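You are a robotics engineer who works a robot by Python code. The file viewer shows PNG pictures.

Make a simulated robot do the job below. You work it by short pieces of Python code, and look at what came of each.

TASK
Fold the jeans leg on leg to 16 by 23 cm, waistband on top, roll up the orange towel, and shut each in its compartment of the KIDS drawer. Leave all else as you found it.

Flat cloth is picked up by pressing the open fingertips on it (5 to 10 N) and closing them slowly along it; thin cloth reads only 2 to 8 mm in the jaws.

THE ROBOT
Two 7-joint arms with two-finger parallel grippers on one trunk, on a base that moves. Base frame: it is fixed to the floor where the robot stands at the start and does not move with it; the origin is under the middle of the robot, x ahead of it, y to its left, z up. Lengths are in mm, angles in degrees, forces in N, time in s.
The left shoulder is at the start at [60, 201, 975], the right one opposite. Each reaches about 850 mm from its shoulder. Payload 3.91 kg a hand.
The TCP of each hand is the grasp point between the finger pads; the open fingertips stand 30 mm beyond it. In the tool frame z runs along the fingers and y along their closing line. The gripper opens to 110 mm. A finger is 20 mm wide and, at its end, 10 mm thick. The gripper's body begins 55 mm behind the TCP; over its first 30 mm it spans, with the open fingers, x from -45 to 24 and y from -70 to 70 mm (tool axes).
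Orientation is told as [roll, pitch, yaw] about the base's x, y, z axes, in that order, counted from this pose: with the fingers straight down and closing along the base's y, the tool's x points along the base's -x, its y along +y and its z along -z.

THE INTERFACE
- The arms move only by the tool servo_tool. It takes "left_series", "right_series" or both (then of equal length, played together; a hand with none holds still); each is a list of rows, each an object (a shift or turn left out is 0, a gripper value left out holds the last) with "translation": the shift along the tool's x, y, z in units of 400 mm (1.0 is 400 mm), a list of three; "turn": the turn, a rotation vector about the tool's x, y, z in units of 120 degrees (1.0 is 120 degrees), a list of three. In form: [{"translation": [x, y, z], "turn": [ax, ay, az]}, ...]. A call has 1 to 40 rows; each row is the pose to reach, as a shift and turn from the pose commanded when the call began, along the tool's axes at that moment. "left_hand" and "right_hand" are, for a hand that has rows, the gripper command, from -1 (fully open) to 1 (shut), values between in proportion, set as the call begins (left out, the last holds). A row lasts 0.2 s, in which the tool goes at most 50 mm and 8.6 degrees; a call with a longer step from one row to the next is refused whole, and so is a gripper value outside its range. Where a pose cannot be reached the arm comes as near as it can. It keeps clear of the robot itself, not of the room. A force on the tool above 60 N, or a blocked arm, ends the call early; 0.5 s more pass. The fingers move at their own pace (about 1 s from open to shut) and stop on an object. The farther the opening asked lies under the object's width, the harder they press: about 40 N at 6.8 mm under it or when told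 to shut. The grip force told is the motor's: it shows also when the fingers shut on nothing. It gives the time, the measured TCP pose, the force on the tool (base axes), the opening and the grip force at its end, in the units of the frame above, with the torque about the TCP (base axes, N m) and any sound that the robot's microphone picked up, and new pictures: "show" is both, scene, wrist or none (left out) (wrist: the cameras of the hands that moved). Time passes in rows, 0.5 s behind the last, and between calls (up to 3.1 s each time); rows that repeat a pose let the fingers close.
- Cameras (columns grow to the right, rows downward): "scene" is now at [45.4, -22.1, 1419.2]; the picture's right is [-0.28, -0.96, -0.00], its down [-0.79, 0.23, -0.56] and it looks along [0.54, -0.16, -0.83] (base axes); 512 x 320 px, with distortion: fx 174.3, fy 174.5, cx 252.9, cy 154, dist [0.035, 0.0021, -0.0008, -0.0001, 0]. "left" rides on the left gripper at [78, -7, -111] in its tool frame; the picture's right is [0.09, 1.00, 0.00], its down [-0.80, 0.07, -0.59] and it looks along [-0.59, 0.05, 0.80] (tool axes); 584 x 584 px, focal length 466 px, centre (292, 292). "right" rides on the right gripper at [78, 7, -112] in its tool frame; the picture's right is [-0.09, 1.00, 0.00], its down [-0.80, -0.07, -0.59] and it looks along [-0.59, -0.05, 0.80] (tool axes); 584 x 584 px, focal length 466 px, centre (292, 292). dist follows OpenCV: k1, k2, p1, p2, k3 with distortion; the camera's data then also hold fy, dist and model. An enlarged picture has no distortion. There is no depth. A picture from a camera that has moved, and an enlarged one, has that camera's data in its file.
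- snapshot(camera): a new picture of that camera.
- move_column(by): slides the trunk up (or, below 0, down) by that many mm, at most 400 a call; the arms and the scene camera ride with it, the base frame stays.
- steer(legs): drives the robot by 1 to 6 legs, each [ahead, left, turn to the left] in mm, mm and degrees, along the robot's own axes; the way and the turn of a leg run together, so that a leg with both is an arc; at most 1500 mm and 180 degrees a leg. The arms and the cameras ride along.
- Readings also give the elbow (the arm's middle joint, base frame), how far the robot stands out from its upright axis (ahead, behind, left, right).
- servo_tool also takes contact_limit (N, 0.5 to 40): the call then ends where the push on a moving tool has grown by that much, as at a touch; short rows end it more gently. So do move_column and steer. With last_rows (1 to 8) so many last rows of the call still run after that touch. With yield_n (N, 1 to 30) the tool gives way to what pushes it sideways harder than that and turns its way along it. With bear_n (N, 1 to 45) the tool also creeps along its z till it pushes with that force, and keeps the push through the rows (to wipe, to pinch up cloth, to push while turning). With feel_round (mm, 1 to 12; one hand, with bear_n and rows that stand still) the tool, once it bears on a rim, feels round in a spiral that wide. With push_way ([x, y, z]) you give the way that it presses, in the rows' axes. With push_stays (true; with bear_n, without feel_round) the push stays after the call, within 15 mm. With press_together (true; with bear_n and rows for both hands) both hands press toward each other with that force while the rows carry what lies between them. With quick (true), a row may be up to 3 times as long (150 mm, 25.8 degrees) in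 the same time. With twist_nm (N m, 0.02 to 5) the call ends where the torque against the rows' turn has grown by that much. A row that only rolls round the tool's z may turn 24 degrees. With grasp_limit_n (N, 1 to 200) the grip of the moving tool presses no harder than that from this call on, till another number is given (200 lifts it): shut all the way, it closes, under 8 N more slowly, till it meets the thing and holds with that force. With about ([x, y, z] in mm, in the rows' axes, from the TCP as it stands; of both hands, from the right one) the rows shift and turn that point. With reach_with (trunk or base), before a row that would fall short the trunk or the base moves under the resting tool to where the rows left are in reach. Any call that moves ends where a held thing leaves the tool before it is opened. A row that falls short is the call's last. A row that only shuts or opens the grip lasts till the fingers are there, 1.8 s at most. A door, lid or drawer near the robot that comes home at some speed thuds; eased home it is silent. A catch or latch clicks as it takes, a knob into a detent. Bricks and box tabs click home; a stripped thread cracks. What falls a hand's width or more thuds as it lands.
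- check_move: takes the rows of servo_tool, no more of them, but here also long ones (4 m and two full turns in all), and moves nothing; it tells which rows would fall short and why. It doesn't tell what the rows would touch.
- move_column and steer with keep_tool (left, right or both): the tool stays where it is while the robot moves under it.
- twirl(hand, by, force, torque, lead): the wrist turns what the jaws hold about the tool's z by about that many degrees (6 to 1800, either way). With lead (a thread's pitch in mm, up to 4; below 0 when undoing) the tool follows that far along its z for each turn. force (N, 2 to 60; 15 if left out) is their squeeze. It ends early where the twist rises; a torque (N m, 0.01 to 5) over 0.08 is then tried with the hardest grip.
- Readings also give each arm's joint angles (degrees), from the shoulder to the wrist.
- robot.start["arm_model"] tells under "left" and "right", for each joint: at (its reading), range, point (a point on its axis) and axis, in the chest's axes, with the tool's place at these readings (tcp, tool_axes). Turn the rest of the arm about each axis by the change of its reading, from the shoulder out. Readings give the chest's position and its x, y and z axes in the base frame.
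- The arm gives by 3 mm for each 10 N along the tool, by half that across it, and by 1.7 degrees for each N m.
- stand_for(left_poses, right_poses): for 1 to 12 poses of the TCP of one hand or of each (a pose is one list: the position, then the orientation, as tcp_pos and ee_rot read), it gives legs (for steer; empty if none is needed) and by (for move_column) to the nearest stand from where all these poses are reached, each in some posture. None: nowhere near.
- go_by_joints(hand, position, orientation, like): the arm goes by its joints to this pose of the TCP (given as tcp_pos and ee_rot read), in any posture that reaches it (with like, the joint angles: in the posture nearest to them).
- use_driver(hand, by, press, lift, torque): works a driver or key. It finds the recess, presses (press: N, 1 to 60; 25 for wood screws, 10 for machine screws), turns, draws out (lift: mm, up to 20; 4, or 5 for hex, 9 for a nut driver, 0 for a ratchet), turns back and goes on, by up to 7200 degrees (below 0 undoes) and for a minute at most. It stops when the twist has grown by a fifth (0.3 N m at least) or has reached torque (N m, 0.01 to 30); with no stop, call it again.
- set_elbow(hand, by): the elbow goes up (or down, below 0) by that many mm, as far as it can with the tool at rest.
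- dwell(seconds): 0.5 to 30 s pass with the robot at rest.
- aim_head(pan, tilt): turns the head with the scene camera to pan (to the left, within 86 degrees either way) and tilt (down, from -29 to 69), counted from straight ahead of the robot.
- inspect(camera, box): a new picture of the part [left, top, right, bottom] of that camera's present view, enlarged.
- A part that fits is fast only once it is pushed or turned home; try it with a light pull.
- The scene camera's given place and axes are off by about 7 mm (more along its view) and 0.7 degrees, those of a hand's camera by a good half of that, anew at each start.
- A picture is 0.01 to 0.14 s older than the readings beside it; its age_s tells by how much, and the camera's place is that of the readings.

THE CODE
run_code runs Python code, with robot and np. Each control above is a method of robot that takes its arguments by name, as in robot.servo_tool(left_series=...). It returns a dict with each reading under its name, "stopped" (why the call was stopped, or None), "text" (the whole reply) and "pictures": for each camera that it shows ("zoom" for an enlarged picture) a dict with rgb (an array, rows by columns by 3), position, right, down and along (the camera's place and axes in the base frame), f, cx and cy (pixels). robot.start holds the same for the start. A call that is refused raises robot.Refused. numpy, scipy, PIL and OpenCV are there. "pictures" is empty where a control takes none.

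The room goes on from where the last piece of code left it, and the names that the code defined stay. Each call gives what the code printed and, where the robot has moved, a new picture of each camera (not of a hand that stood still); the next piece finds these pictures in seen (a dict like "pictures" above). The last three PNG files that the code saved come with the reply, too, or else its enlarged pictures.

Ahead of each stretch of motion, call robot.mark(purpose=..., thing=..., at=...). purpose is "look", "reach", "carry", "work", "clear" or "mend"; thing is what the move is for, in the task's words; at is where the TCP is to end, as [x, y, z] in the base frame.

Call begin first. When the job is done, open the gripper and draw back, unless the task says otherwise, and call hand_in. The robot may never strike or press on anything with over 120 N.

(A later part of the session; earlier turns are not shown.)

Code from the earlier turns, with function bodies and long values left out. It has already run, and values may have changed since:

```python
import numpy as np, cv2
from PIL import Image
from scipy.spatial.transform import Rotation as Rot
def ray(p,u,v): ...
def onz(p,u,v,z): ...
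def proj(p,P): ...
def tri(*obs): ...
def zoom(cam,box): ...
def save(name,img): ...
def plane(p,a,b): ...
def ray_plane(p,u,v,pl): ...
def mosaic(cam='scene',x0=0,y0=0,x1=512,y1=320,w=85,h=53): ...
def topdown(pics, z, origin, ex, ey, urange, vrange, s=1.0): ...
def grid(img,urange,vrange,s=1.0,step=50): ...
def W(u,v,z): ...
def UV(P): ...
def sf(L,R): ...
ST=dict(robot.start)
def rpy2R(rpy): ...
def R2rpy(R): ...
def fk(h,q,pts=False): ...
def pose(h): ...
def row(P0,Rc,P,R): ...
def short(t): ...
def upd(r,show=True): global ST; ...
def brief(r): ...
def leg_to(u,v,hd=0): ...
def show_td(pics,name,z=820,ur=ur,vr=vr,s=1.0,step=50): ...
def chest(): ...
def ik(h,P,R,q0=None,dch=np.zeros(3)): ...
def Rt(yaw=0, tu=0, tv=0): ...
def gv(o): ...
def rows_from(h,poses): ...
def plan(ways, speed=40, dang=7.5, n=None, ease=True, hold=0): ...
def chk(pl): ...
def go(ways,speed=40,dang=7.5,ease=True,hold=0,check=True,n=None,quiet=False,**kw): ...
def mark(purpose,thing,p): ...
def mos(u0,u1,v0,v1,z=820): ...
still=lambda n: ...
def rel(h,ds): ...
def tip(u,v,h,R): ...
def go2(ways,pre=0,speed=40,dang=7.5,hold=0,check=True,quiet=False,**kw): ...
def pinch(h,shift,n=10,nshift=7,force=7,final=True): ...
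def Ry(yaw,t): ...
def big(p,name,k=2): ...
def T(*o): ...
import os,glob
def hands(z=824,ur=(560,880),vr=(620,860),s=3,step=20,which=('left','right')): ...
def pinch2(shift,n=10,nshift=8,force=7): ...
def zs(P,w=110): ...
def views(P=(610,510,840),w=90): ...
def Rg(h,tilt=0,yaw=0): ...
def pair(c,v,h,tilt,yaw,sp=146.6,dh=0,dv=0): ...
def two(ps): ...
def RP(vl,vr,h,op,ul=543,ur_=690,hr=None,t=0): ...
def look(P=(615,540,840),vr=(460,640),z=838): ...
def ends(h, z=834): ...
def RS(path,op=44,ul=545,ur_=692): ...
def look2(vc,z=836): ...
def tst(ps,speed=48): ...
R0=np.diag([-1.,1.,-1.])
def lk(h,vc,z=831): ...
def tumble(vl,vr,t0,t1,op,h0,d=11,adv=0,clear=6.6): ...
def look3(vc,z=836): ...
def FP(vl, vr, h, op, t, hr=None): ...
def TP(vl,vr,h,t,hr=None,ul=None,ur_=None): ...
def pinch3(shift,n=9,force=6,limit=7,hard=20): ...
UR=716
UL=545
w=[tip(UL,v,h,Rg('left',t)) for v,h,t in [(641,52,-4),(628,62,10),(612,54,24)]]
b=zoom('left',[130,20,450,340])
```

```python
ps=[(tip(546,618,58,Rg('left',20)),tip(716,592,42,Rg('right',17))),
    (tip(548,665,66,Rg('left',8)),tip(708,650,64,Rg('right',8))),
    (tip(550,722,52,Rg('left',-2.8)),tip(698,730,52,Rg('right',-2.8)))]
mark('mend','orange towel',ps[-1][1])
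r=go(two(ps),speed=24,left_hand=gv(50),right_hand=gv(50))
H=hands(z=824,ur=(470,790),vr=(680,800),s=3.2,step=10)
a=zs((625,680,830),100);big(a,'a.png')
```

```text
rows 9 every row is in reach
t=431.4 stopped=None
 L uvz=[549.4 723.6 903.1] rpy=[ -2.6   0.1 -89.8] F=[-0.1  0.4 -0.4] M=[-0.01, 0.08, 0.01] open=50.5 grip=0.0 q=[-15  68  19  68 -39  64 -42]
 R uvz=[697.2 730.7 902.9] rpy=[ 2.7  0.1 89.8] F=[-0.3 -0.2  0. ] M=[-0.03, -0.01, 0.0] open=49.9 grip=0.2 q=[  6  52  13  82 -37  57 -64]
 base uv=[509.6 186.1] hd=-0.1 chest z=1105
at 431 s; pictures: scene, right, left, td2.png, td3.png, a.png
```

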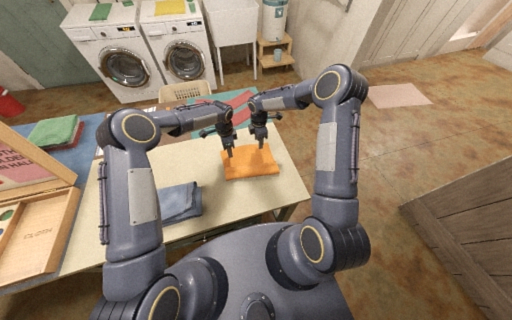

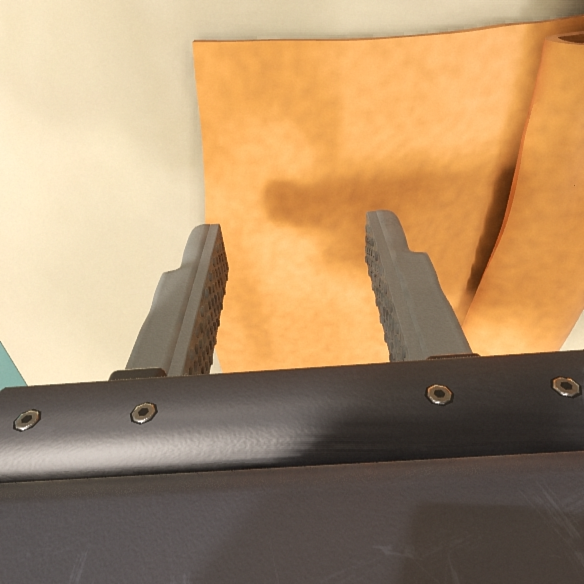

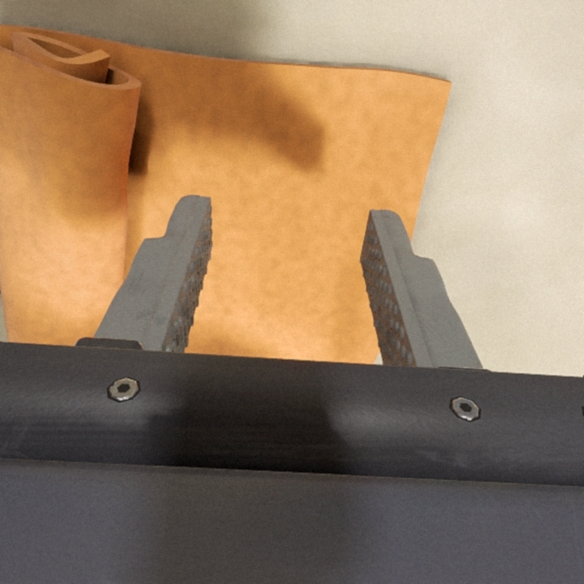

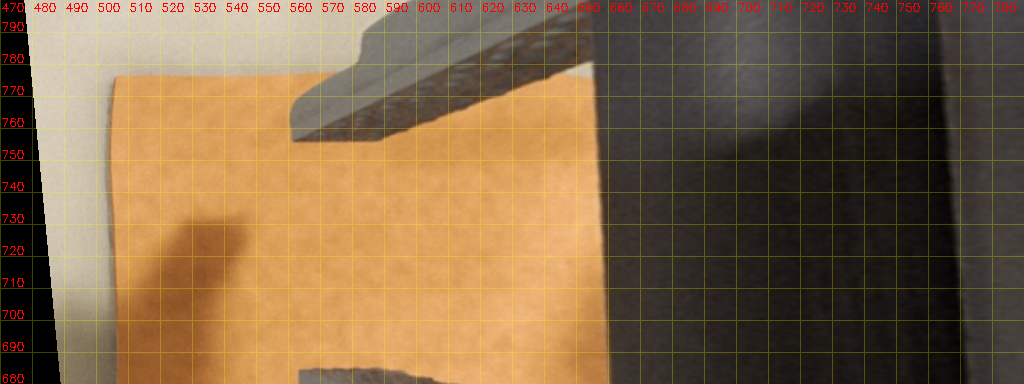

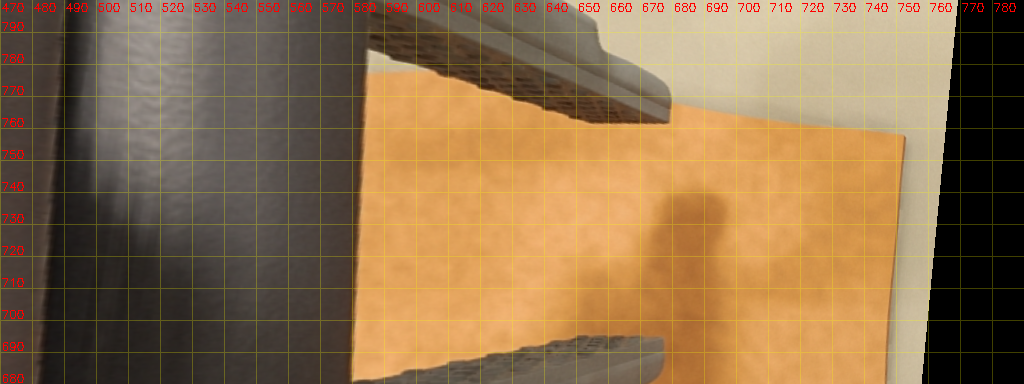

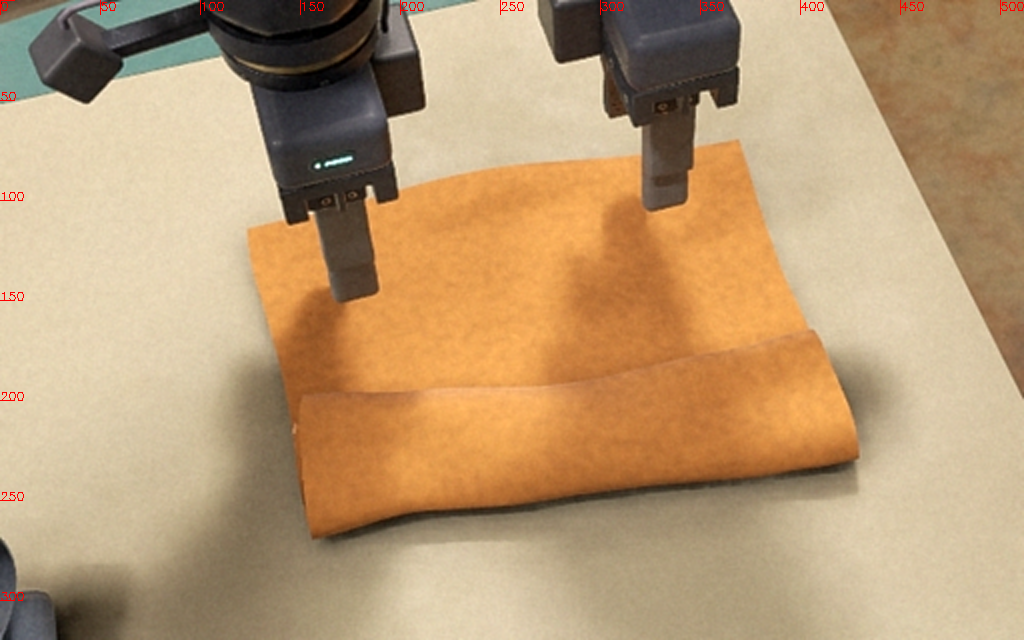

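```python
UL,UR=543,714
def TY(vl,vr,h,t,yaw,hr=None): return tip(UL,vl,h,Rg('left',t,yaw)),tip(UR,vr,h if hr is None else hr,Rg('right',t,yaw))
ps=[TY(665,655,62,8,-3),TY(612,588,50,20,-6)]
mark('reach','orange towel',ps[-1][1])
r=go(two(ps),speed=26,left_hand=gv(42),right_hand=gv(42))
A,C,B=look3(615,z=834)
```

```text
rows 8 every row is in reach
t=433.6 stopped=None
 L uvz=[541.2 601.6 898. ] rpy=[ 20.    0.  -96.1] F=[-0.5  0.7 -0.2] M=[-0.09, 0.06, 0.0] open=41.5 grip=0.1 q=[-37  52  -1 112 -71  26   4]
 R uvz=[713.4 577.6 897.9] rpy=[-20.    0.   84.2] F=[-0.  -0.3 -0.6] M=[0.01, -0.06, 0.0] open=41.8 grip=0.1 q=[ -20   34  -23  133 -118   11   32]
 base uv=[509.6 186.1] hd=-0.0 chest z=1105
at 434 s; pictures: scene, right, left, a.png, b.png, td2.png
```

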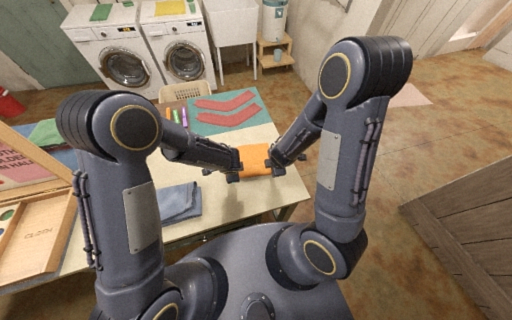

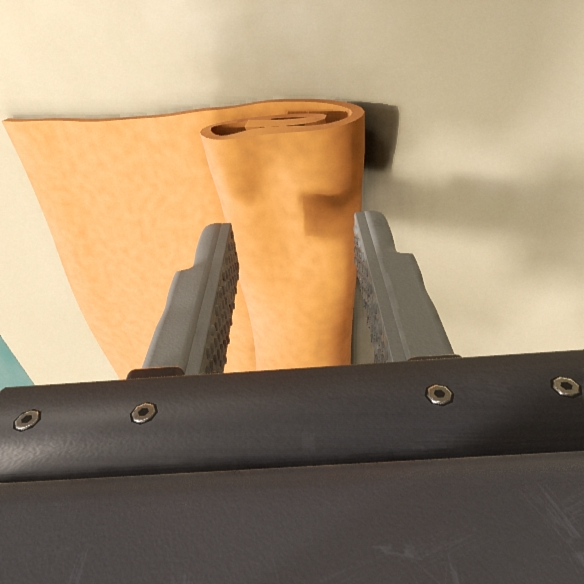

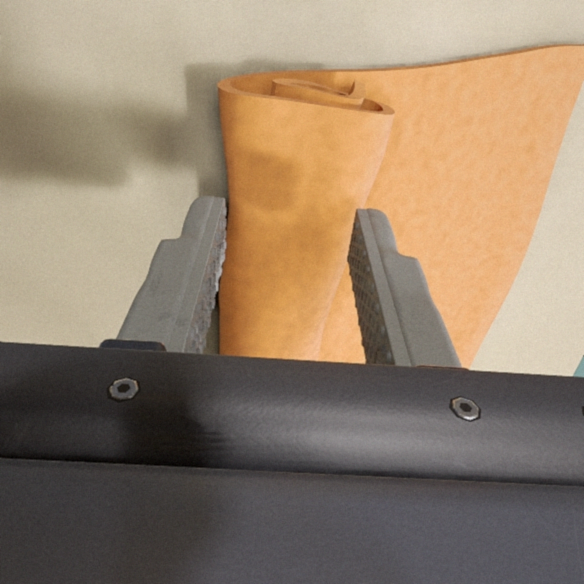

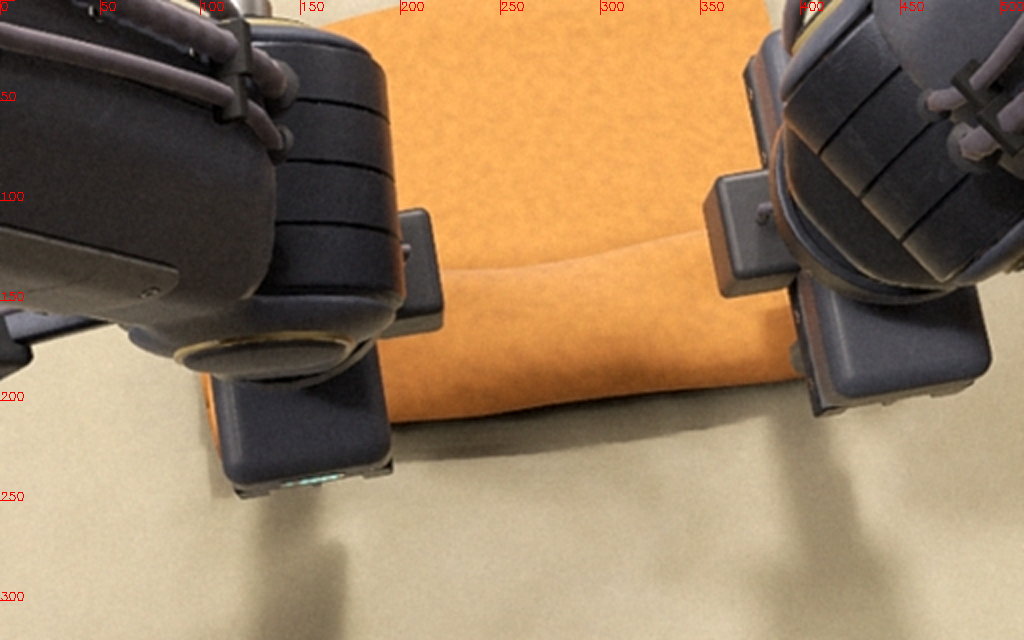

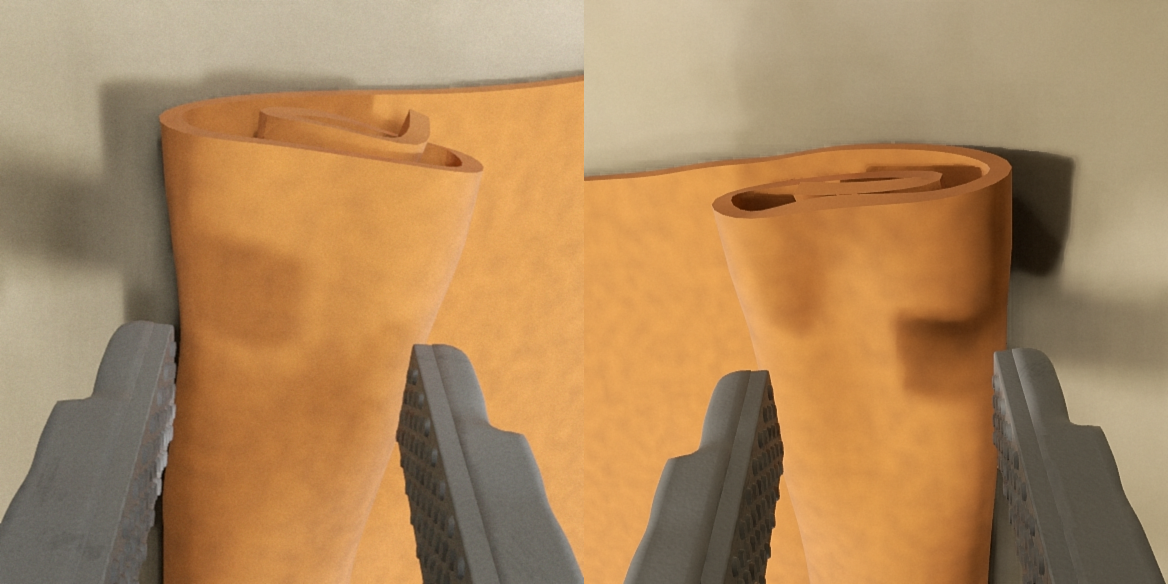

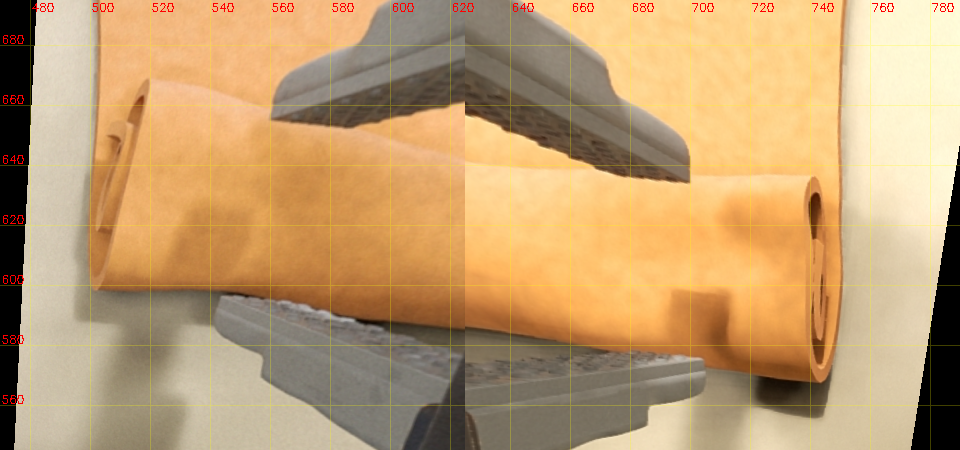

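```python
UL,UR=542,714
ps=[(tip(UL,vl,hl,Rg('left',22,-6)),tip(UR,vr,hr,Rg('right',19,-7))) for vl,hl,vr,hr in [(612.5,32,587,30),(615.5,14,589.5,11.8)]]
mark('reach','orange towel',ps[-1][1])
r=go(two(ps),speed=12,left_hand=gv(45),quiet=True)
r=pinch3((0,-6,0),n=8,hard=22)
A,C,B=look3(605,z=836)
```

```text
rows 5 every row is in reach
t=439.5 stopped=None
 L uvz=[541.6 603.5 855.8] rpy=[ 22.4  -0.3 -96.2] F=[0.3 2.3 6.7] M=[-0.01, -0.12, -0.01] open=19.7 grip=5.6 q=[-43  59 -10 112 -88  18  25]
 R uvz=[713.3 578.4 855.6] rpy=[-19.3  -0.1  82.7] F=[-0.4  1.1  7.1] M=[0.0, -0.22, -0.02] open=19.7 grip=4.6 q=[  -5   42   -9  131 -130   20   42]
 base uv=[509.6 186.1] hd=-0.0 chest z=1105
t=441.2 stopped=None
 L uvz=[542.2 602.9 858.1] rpy=[ 22.4  -0.2 -96.2] F=[1.7 2.5 9.1] M=[0.0, -0.11, -0.03] open=11.6 grip=18.9 q=[-43  59 -10 112 -87  18  24]
 R uvz=[713.3 576.8 857.3] rpy=[-19.5   0.   82.8] F=[-1.  -1.4  8.5] M=[-0.02, -0.15, -0.03] open=12.2 grip=18.9 q=[  -5   41   -9  132 -130   20   42]
 base uv=[509.6 186.1] hd=-0.1 chest z=1105
at 442 s; pictures: scene, right, left, a.png, b.png, td2.png
```

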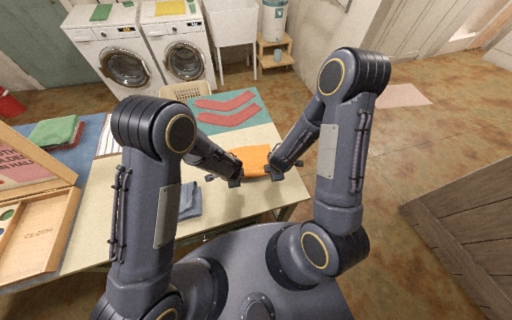

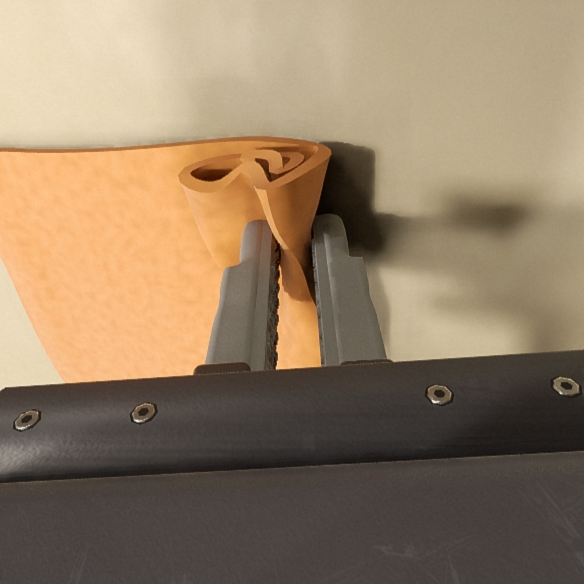

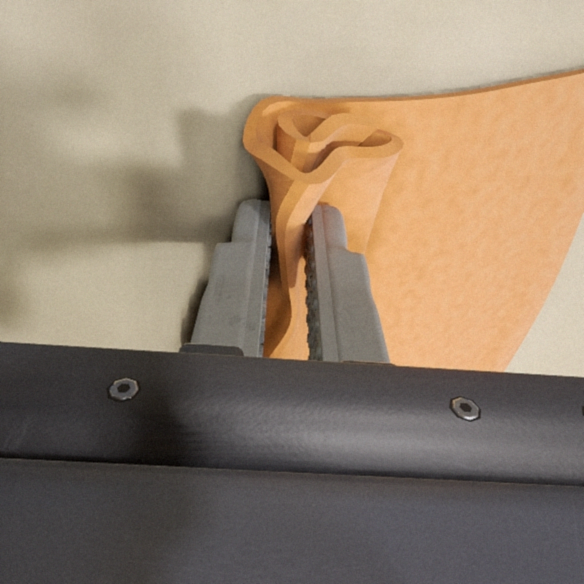

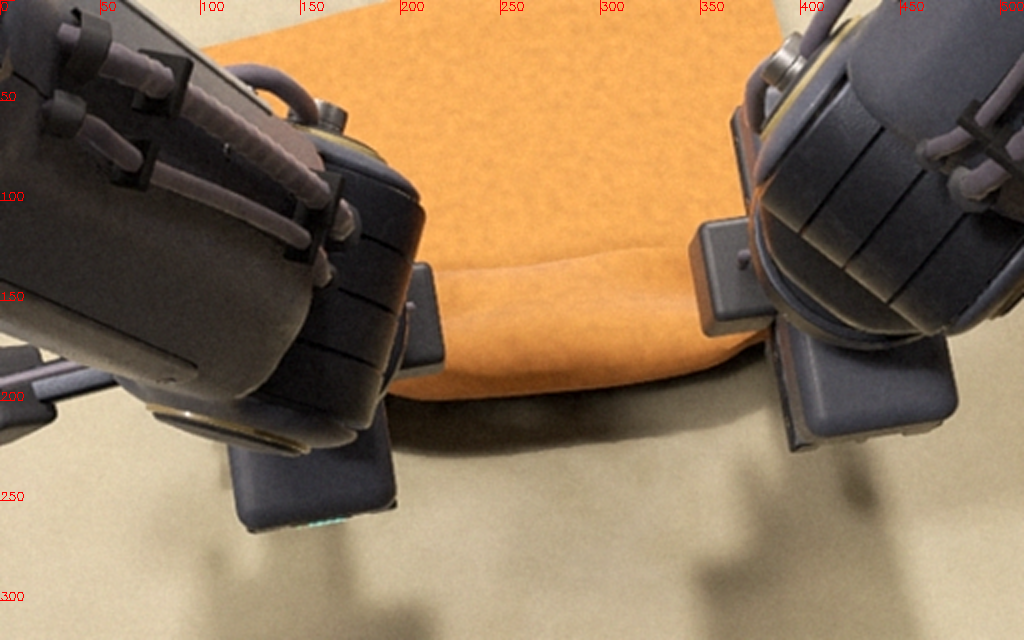

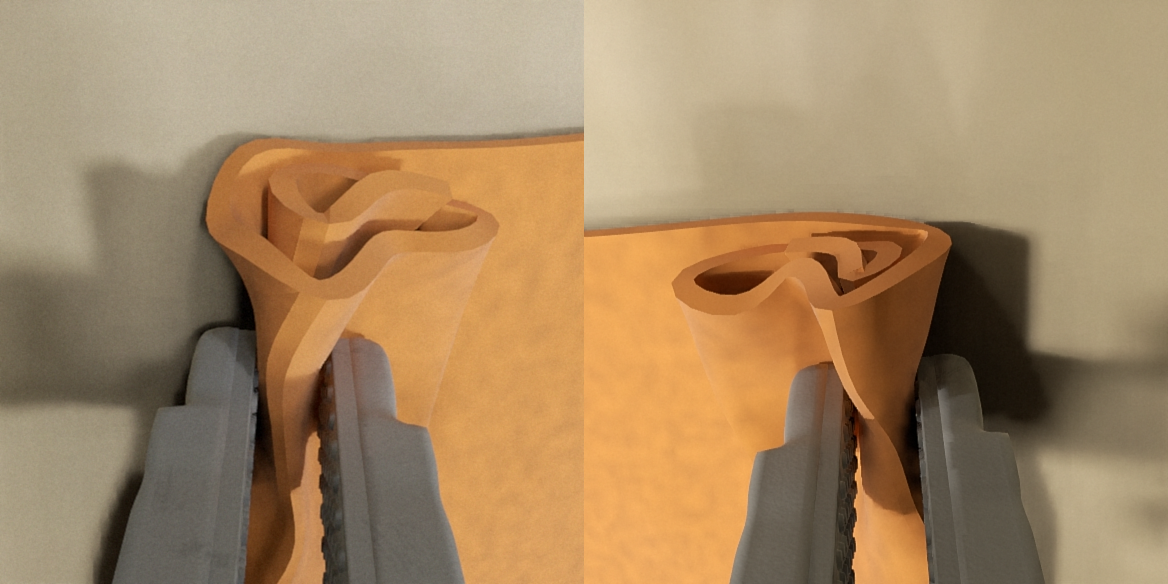

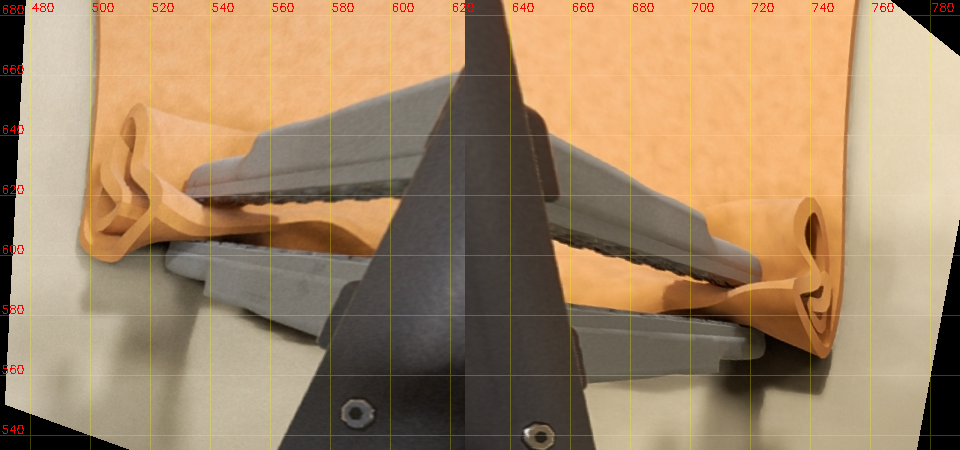

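```python
UL,UR=542,714
ps=[TY(*x) for x in [(597,583,14,17,-3),(583,581,20,12,0),(587,587,32,0,0),(604,604,42,-20,0),(626,627,39,-38,0),(643,645,27,-42,0)]]
mark('work','orange towel',ps[-1][1])
r=go(two(ps),speed=14,dang=7.5,hold=1)
A,C,B=look3(635,z=836)
```

```text
rows 13 every row is in reach
t=444.6 stopped=None
 L uvz=[540.9 661.9 865.3] rpy=[-42.3   0.2 -89.9] F=[ 0.7  0.1 -0.1] M=[0.04, 0.02, -0.03] open=9.0 grip=19.2 q=[-10  87  25  43 -24 100 -53]
 R uvz=[714.2 664.7 865.3] rpy=[42.5 -0.1 90. ] F=[-0.6  0.7  1. ] M=[-0.01, -0.09, 0.04] open=9.0 grip=19.9 q=[ -22   83  -59   61 -148  -97   70]
 base uv=[509.6 186.1] hd=-0.0 chest z=1105
at 449 s; pictures: scene, right, left, a.png, b.png, td2.png
```

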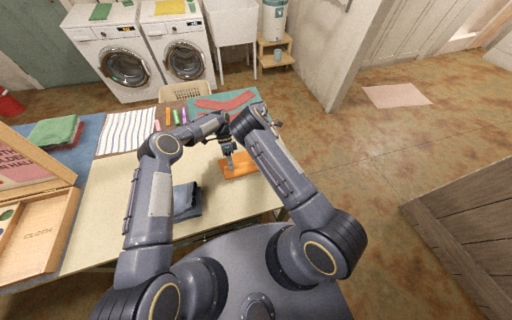

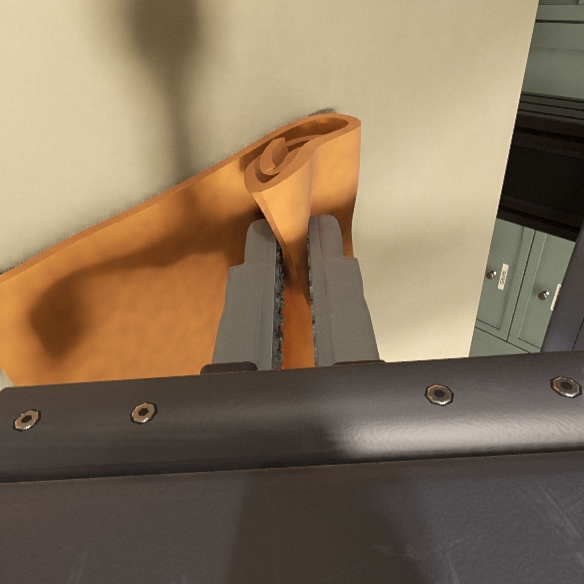

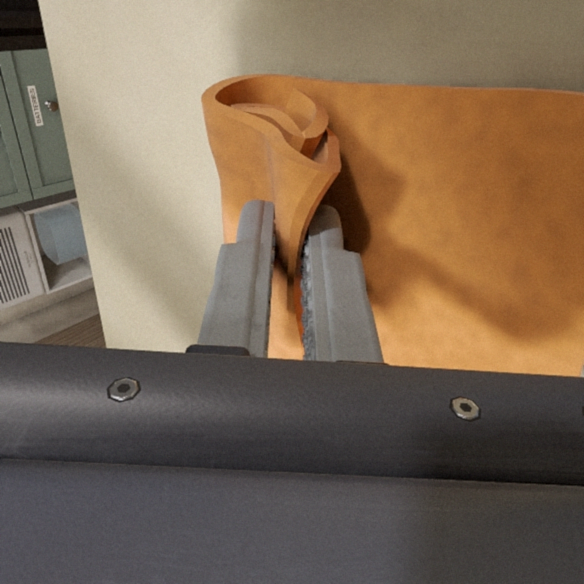

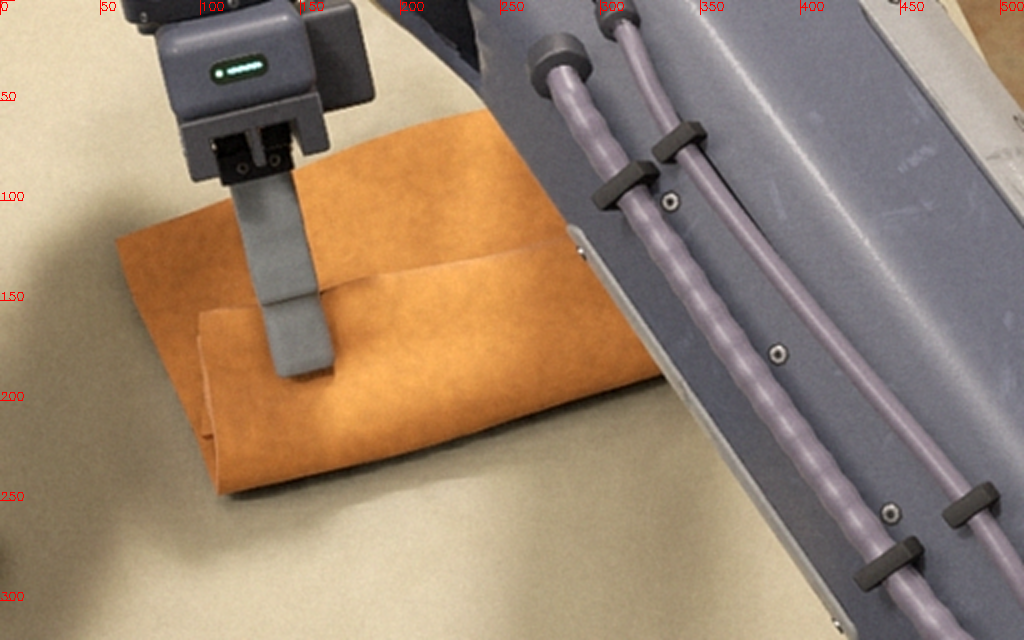

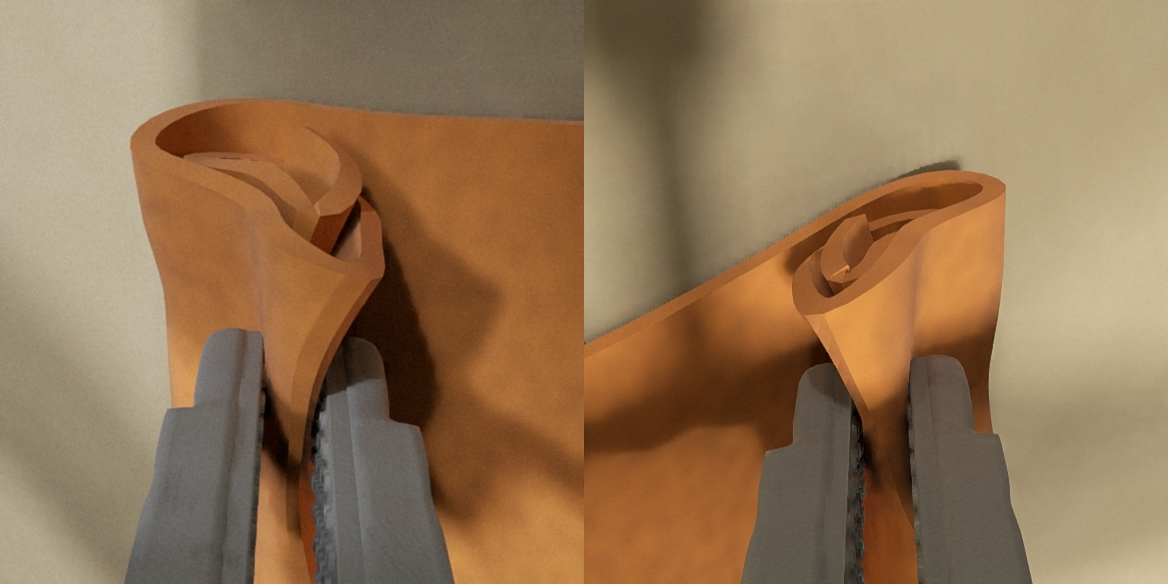

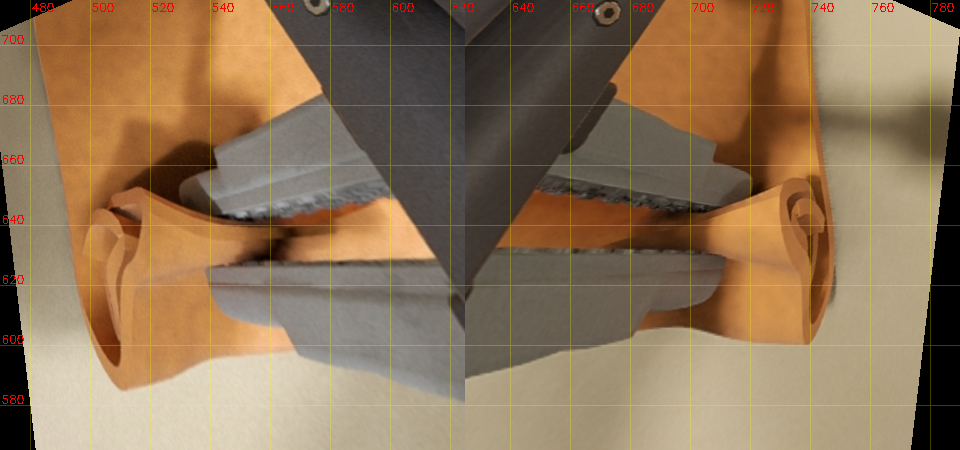

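```python
ps=[TP(642,645,26,-29),TP(642,645,25.5,-16)]
mark('work','orange towel',ps[-1][1])
r=go(two(ps),speed=5,dang=7.5)
ps=[RP(640,643,26,46,UL,UR,t=-6)]
r=go(two(ps),n=2,ease=False,hold=2,left_hand=gv(46),right_hand=gv(46),grasp_limit_n=200)
A,C,B=look3(650,z=836)
```

```text
rows 5 every row is in reach
t=450.7 stopped=None
 L uvz=[542.2 650.1 874.3] rpy=[-16.1  -0.1 -90. ] F=[0.2 0.  0.5] M=[-0.02, 0.18, 0.0] open=8.7 grip=19.9 q=[-12  69  21  75 -34  67 -42]
 R uvz=[714.  652.8 874.9] rpy=[15.9  0.2 90.1] F=[-0.3  0.2  0.4] M=[-0.07, 0.15, 0.02] open=9.0 grip=19.2 q=[ -35   71  -62   90 -140  -64   61]
 base uv=[509.6 186.1] hd=-0.0 chest z=1105
rows 4 every row is in reach
t=451.8 stopped=None
 L uvz=[541.9 667.2 875.5] rpy=[ -6.    0.  -89.9] F=[ 0.   0.1 -0.2] M=[0.01, 0.03, 0.01] open=45.8 grip=0.1 q=[-14  66  18  80 -39  58 -37]
 R uvz=[713.2 670.2 875.3] rpy=[ 6.2 -0.1 90.1] F=[-0.1 -0.1  0.1] M=[-0.04, -0.01, 0.01] open=45.8 grip=0.1 q=[ -37   68  -61   94 -135  -54   57]
 base uv=[509.6 186.1] hd=-0.0 chest z=1105
at 452 s; pictures: scene, right, left, a.png, b.png, td2.png
```

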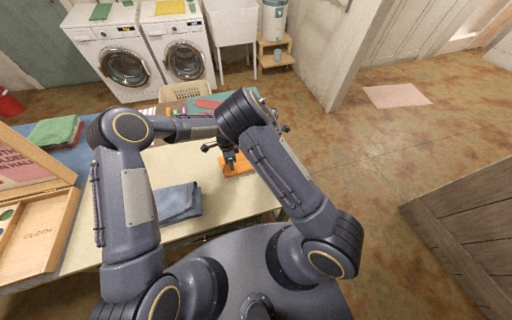

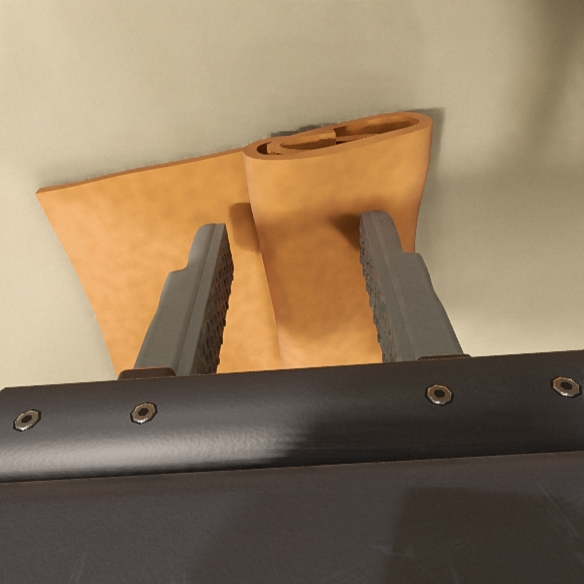

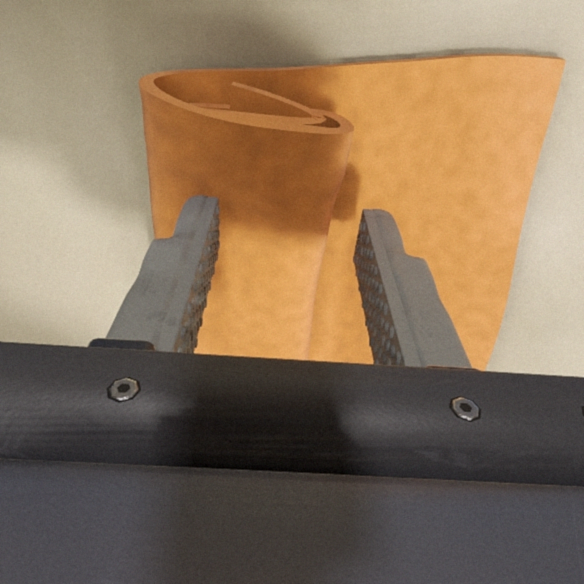

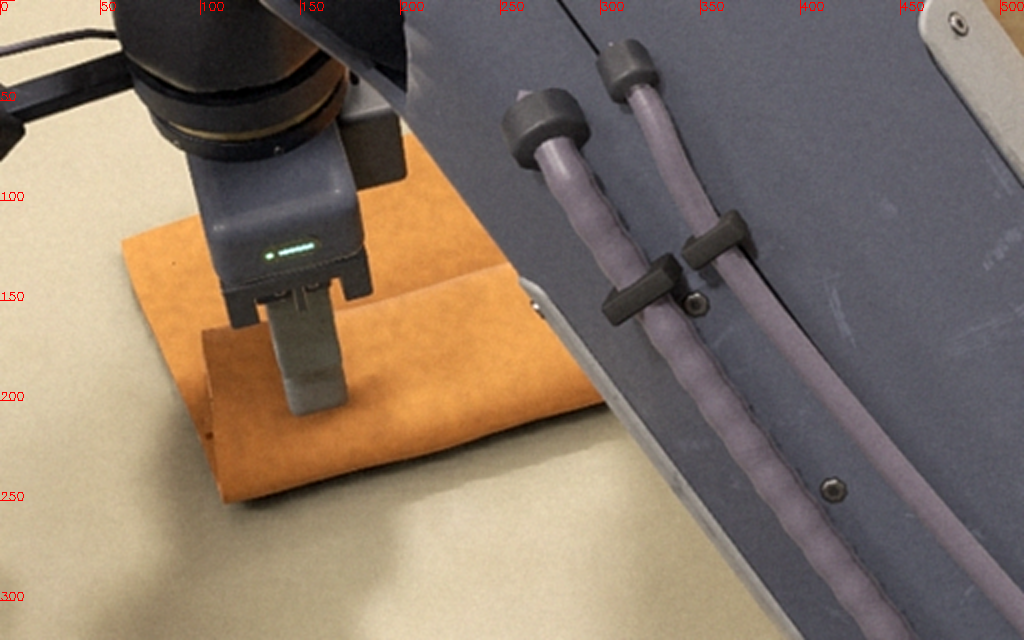

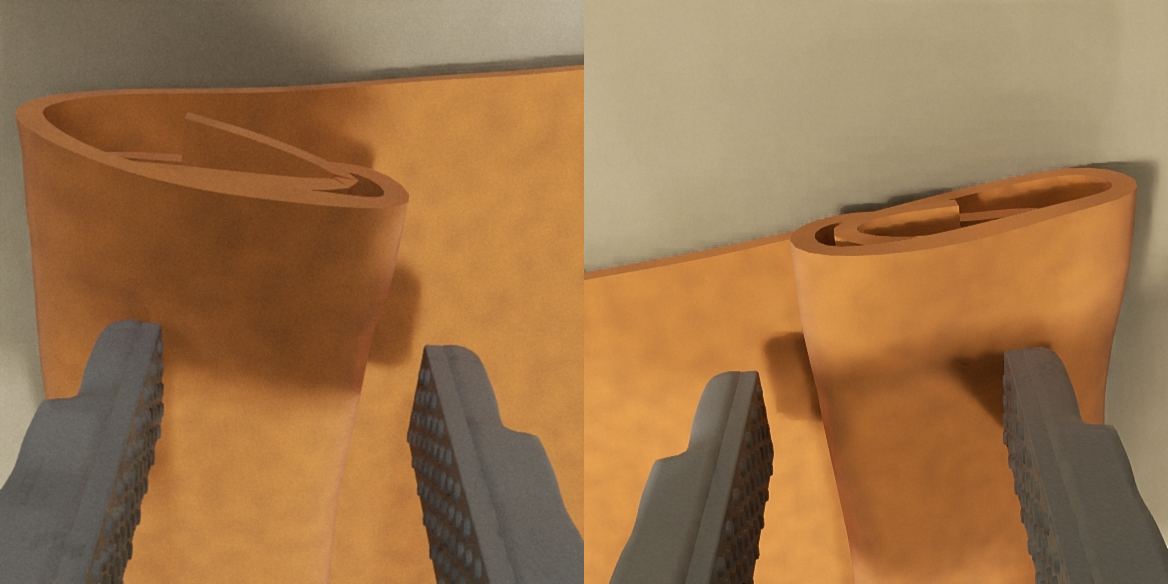

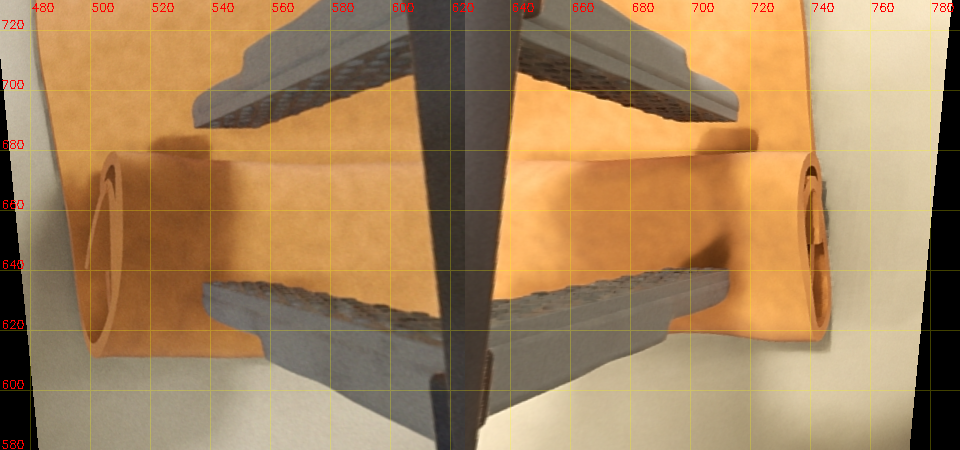

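```python
w=[tip(u,v,h,Rg('right',t)) for u,v,h,t in [(714,666,55,-4),(735,650,150,10)]]
mark('clear','orange towel',w[-1])
r=go({'right':w},speed=30)
def R2rpy(R): return [float(x) for x in Rot.from_matrix(R@R0).as_euler('xyz',degrees=True)]
t=tip(735,625,135,Rg('right',14))
print(R2rpy(Rg('right',10)),ST['right_ee_rot'])
mark('reach','orange towel',t)
r=upd(robot.go_by_joints(hand='right',position=[float(x) for x in W(*t[:3])],orientation=R2rpy(t[3]),like=[14,26,14,122,-65,30,-32]))
lk('right',650,z=835)
```

```text
rows 6 every row is in reach
t=453.4 stopped=None
 L uvz=[542.1 666.9 875.5] rpy=[ -6.    0.  -89.9] F=[ 0.1  0.1 -0.2] M=[0.02, 0.04, 0.01] open=45.8 grip=0.0 q=[-14  66  18  80 -39  58 -37]
 R uvz=[735.3 644.5 999.7] rpy=[-10.3  -0.2  90. ] F=[-0.7 -0.1 -0.5] M=[-0.05, -0.07, -0.01] open=45.8 grip=0.0 q=[ -54   48  -75  110 -139  -45   52]
 base uv=[509.6 186.1] hd=-0.0 chest z=1104
[-10.000000000000007, 0.0, 108.60082463535619] [-10.3, -0.2, 108.6]
t=456.9 stopped=None
 L uvz=[542.4 666.8 875.5] rpy=[ -6.    0.  -89.9] F=[0.1 0.4 0.2] M=[0.01, 0.07, 0.0] open=45.8 grip=0.2 q=[-14  66  18  80 -39  58 -37]
 R uvz=[734.7 617.7 984. ] rpy=[-14.1   0.1  90. ] F=[-0.4 -0.4 -0.3] M=[-0.04, -0.07, -0.01] open=45.8 grip=0.1 q=[ 23  22  29 119 -53  40 -48]
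 base uv=[509.6 186.1] hd=-0.0 chest z=1104
at 457 s; pictures: scene, right, td2.png, a.png
```

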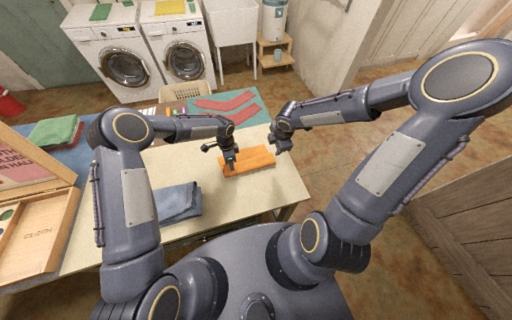

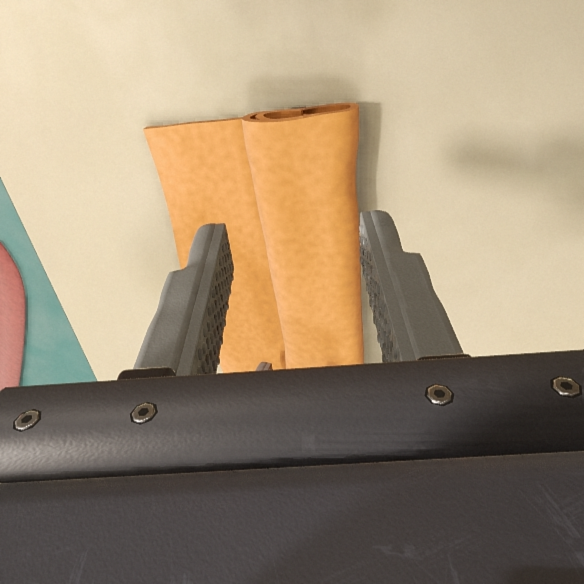

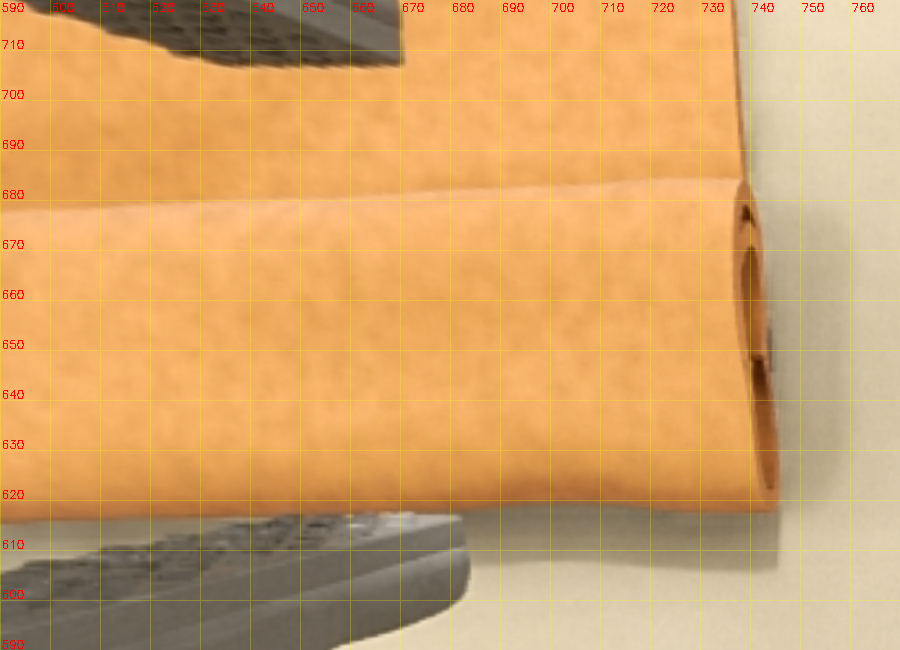

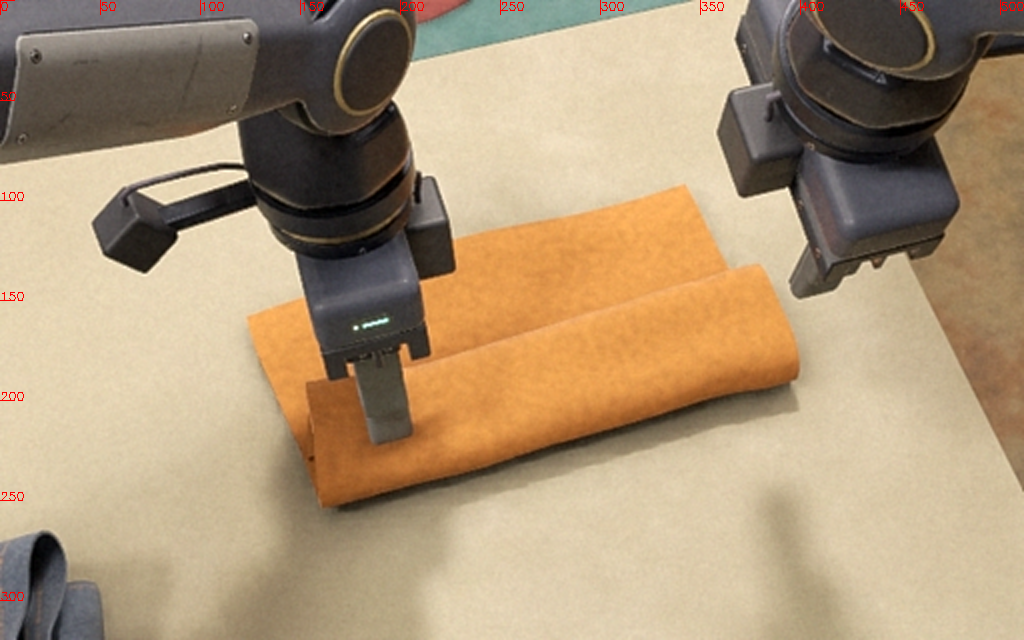

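```python
H=hands(z=824,ur=(460,780),vr=(660,790),s=3.2,step=10)
M=mos(460,780,600,800)
show_td(M,'a.png',z=824,ur=(460,780),vr=(590,790),s=3.2,step=10)
```

```text
at 457 s; pictures: td2.png, td3.png, a.png
```

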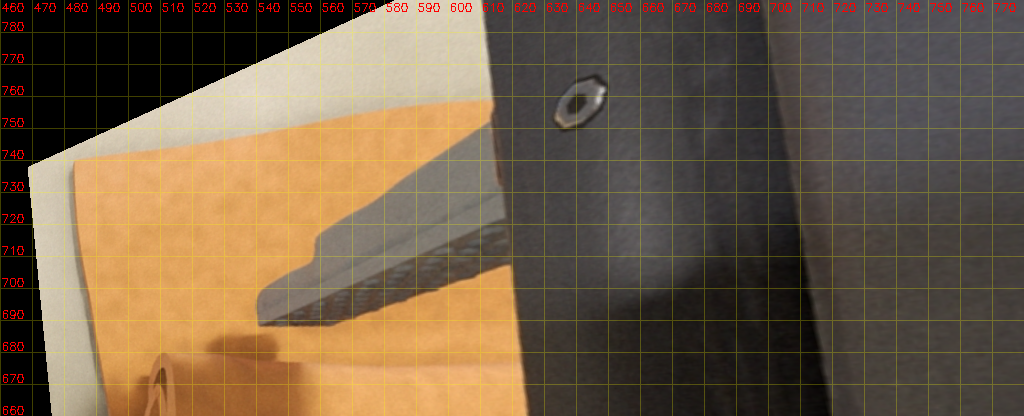

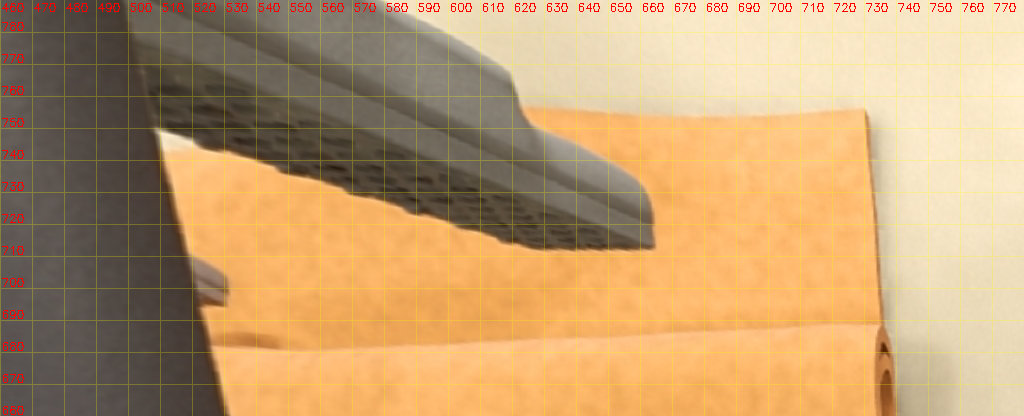

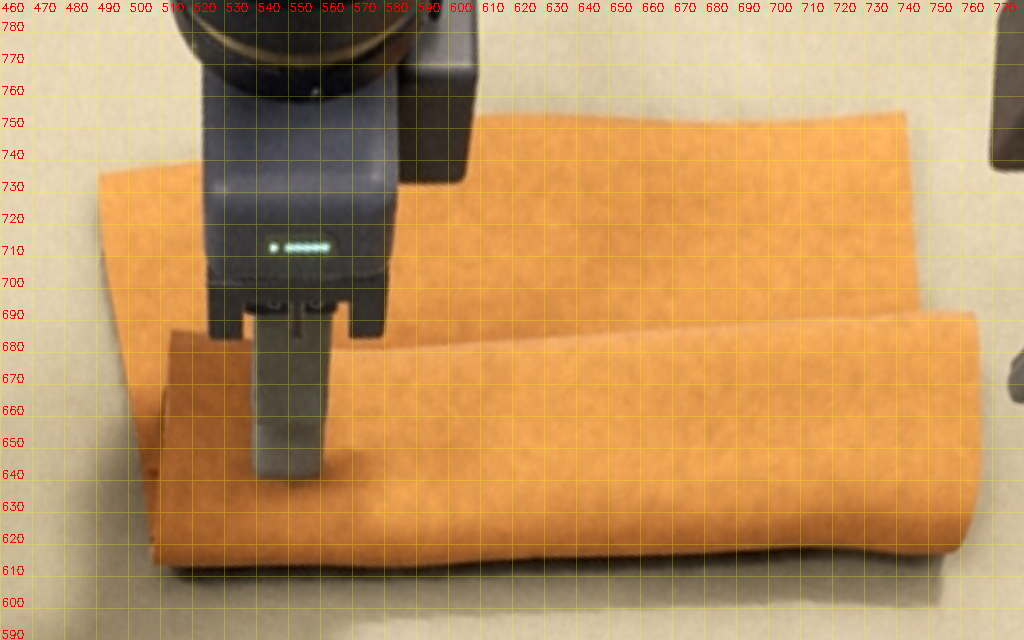

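```python
Rl,Rr=Rg('left',-2.8,8.5),Rg('right',-2.8,0)
ps=[(tip(542,666,48,Rg('left',-5,1)),tip(716,668,112,Rg('right',8))),
    (tip(536,724,40,Rl),tip(680,731,42,Rr)),(tip(535.5,725.3,7,Rl),tip(680,732,7,Rr))]
mark('mend','orange towel',ps[-1][1])
r=go(two(ps),speed=26,left_hand=gv(50),right_hand=gv(50))
c0=zoom('left',[130,20,450,340]);b0=zoom('right',[130,20,450,340]);save('c.png',np.hstack([c0['rgb'],b0['rgb']]))
H=hands(z=824,ur=(470,790),vr=(680,790),s=3)
l=np.array(Image.open('td2.png'));rr=np.array(Image.open('td3.png'));save('td2.png',np.hstack([l[:,:410],rr[:,410:]]));os.remove('td3.png')
```

```text
rows 9 every row is in reach
t=459.1 stopped=None
 L uvz=[534.8 726.9 856.8] rpy=[ -2.8   0.2 -81.3] F=[-0.1  0.1  0. ] M=[0.0, 0.01, 0.01] open=49.9 grip=0.0 q=[-14  71  15  68 -38  58 -35]
 R uvz=[680.2 733.  856.5] rpy=[ 2.8 -0.1 90. ] F=[-0.1 -0.1  0.1] M=[0.0, 0.0, 0.01] open=49.9 grip=0.1 q=[ 13  60  25  80 -51  58 -55]
 base uv=[509.6 186.1] hd=-0.0 chest z=1105
at 459 s; pictures: scene, right, left, c.png, td2.png
```

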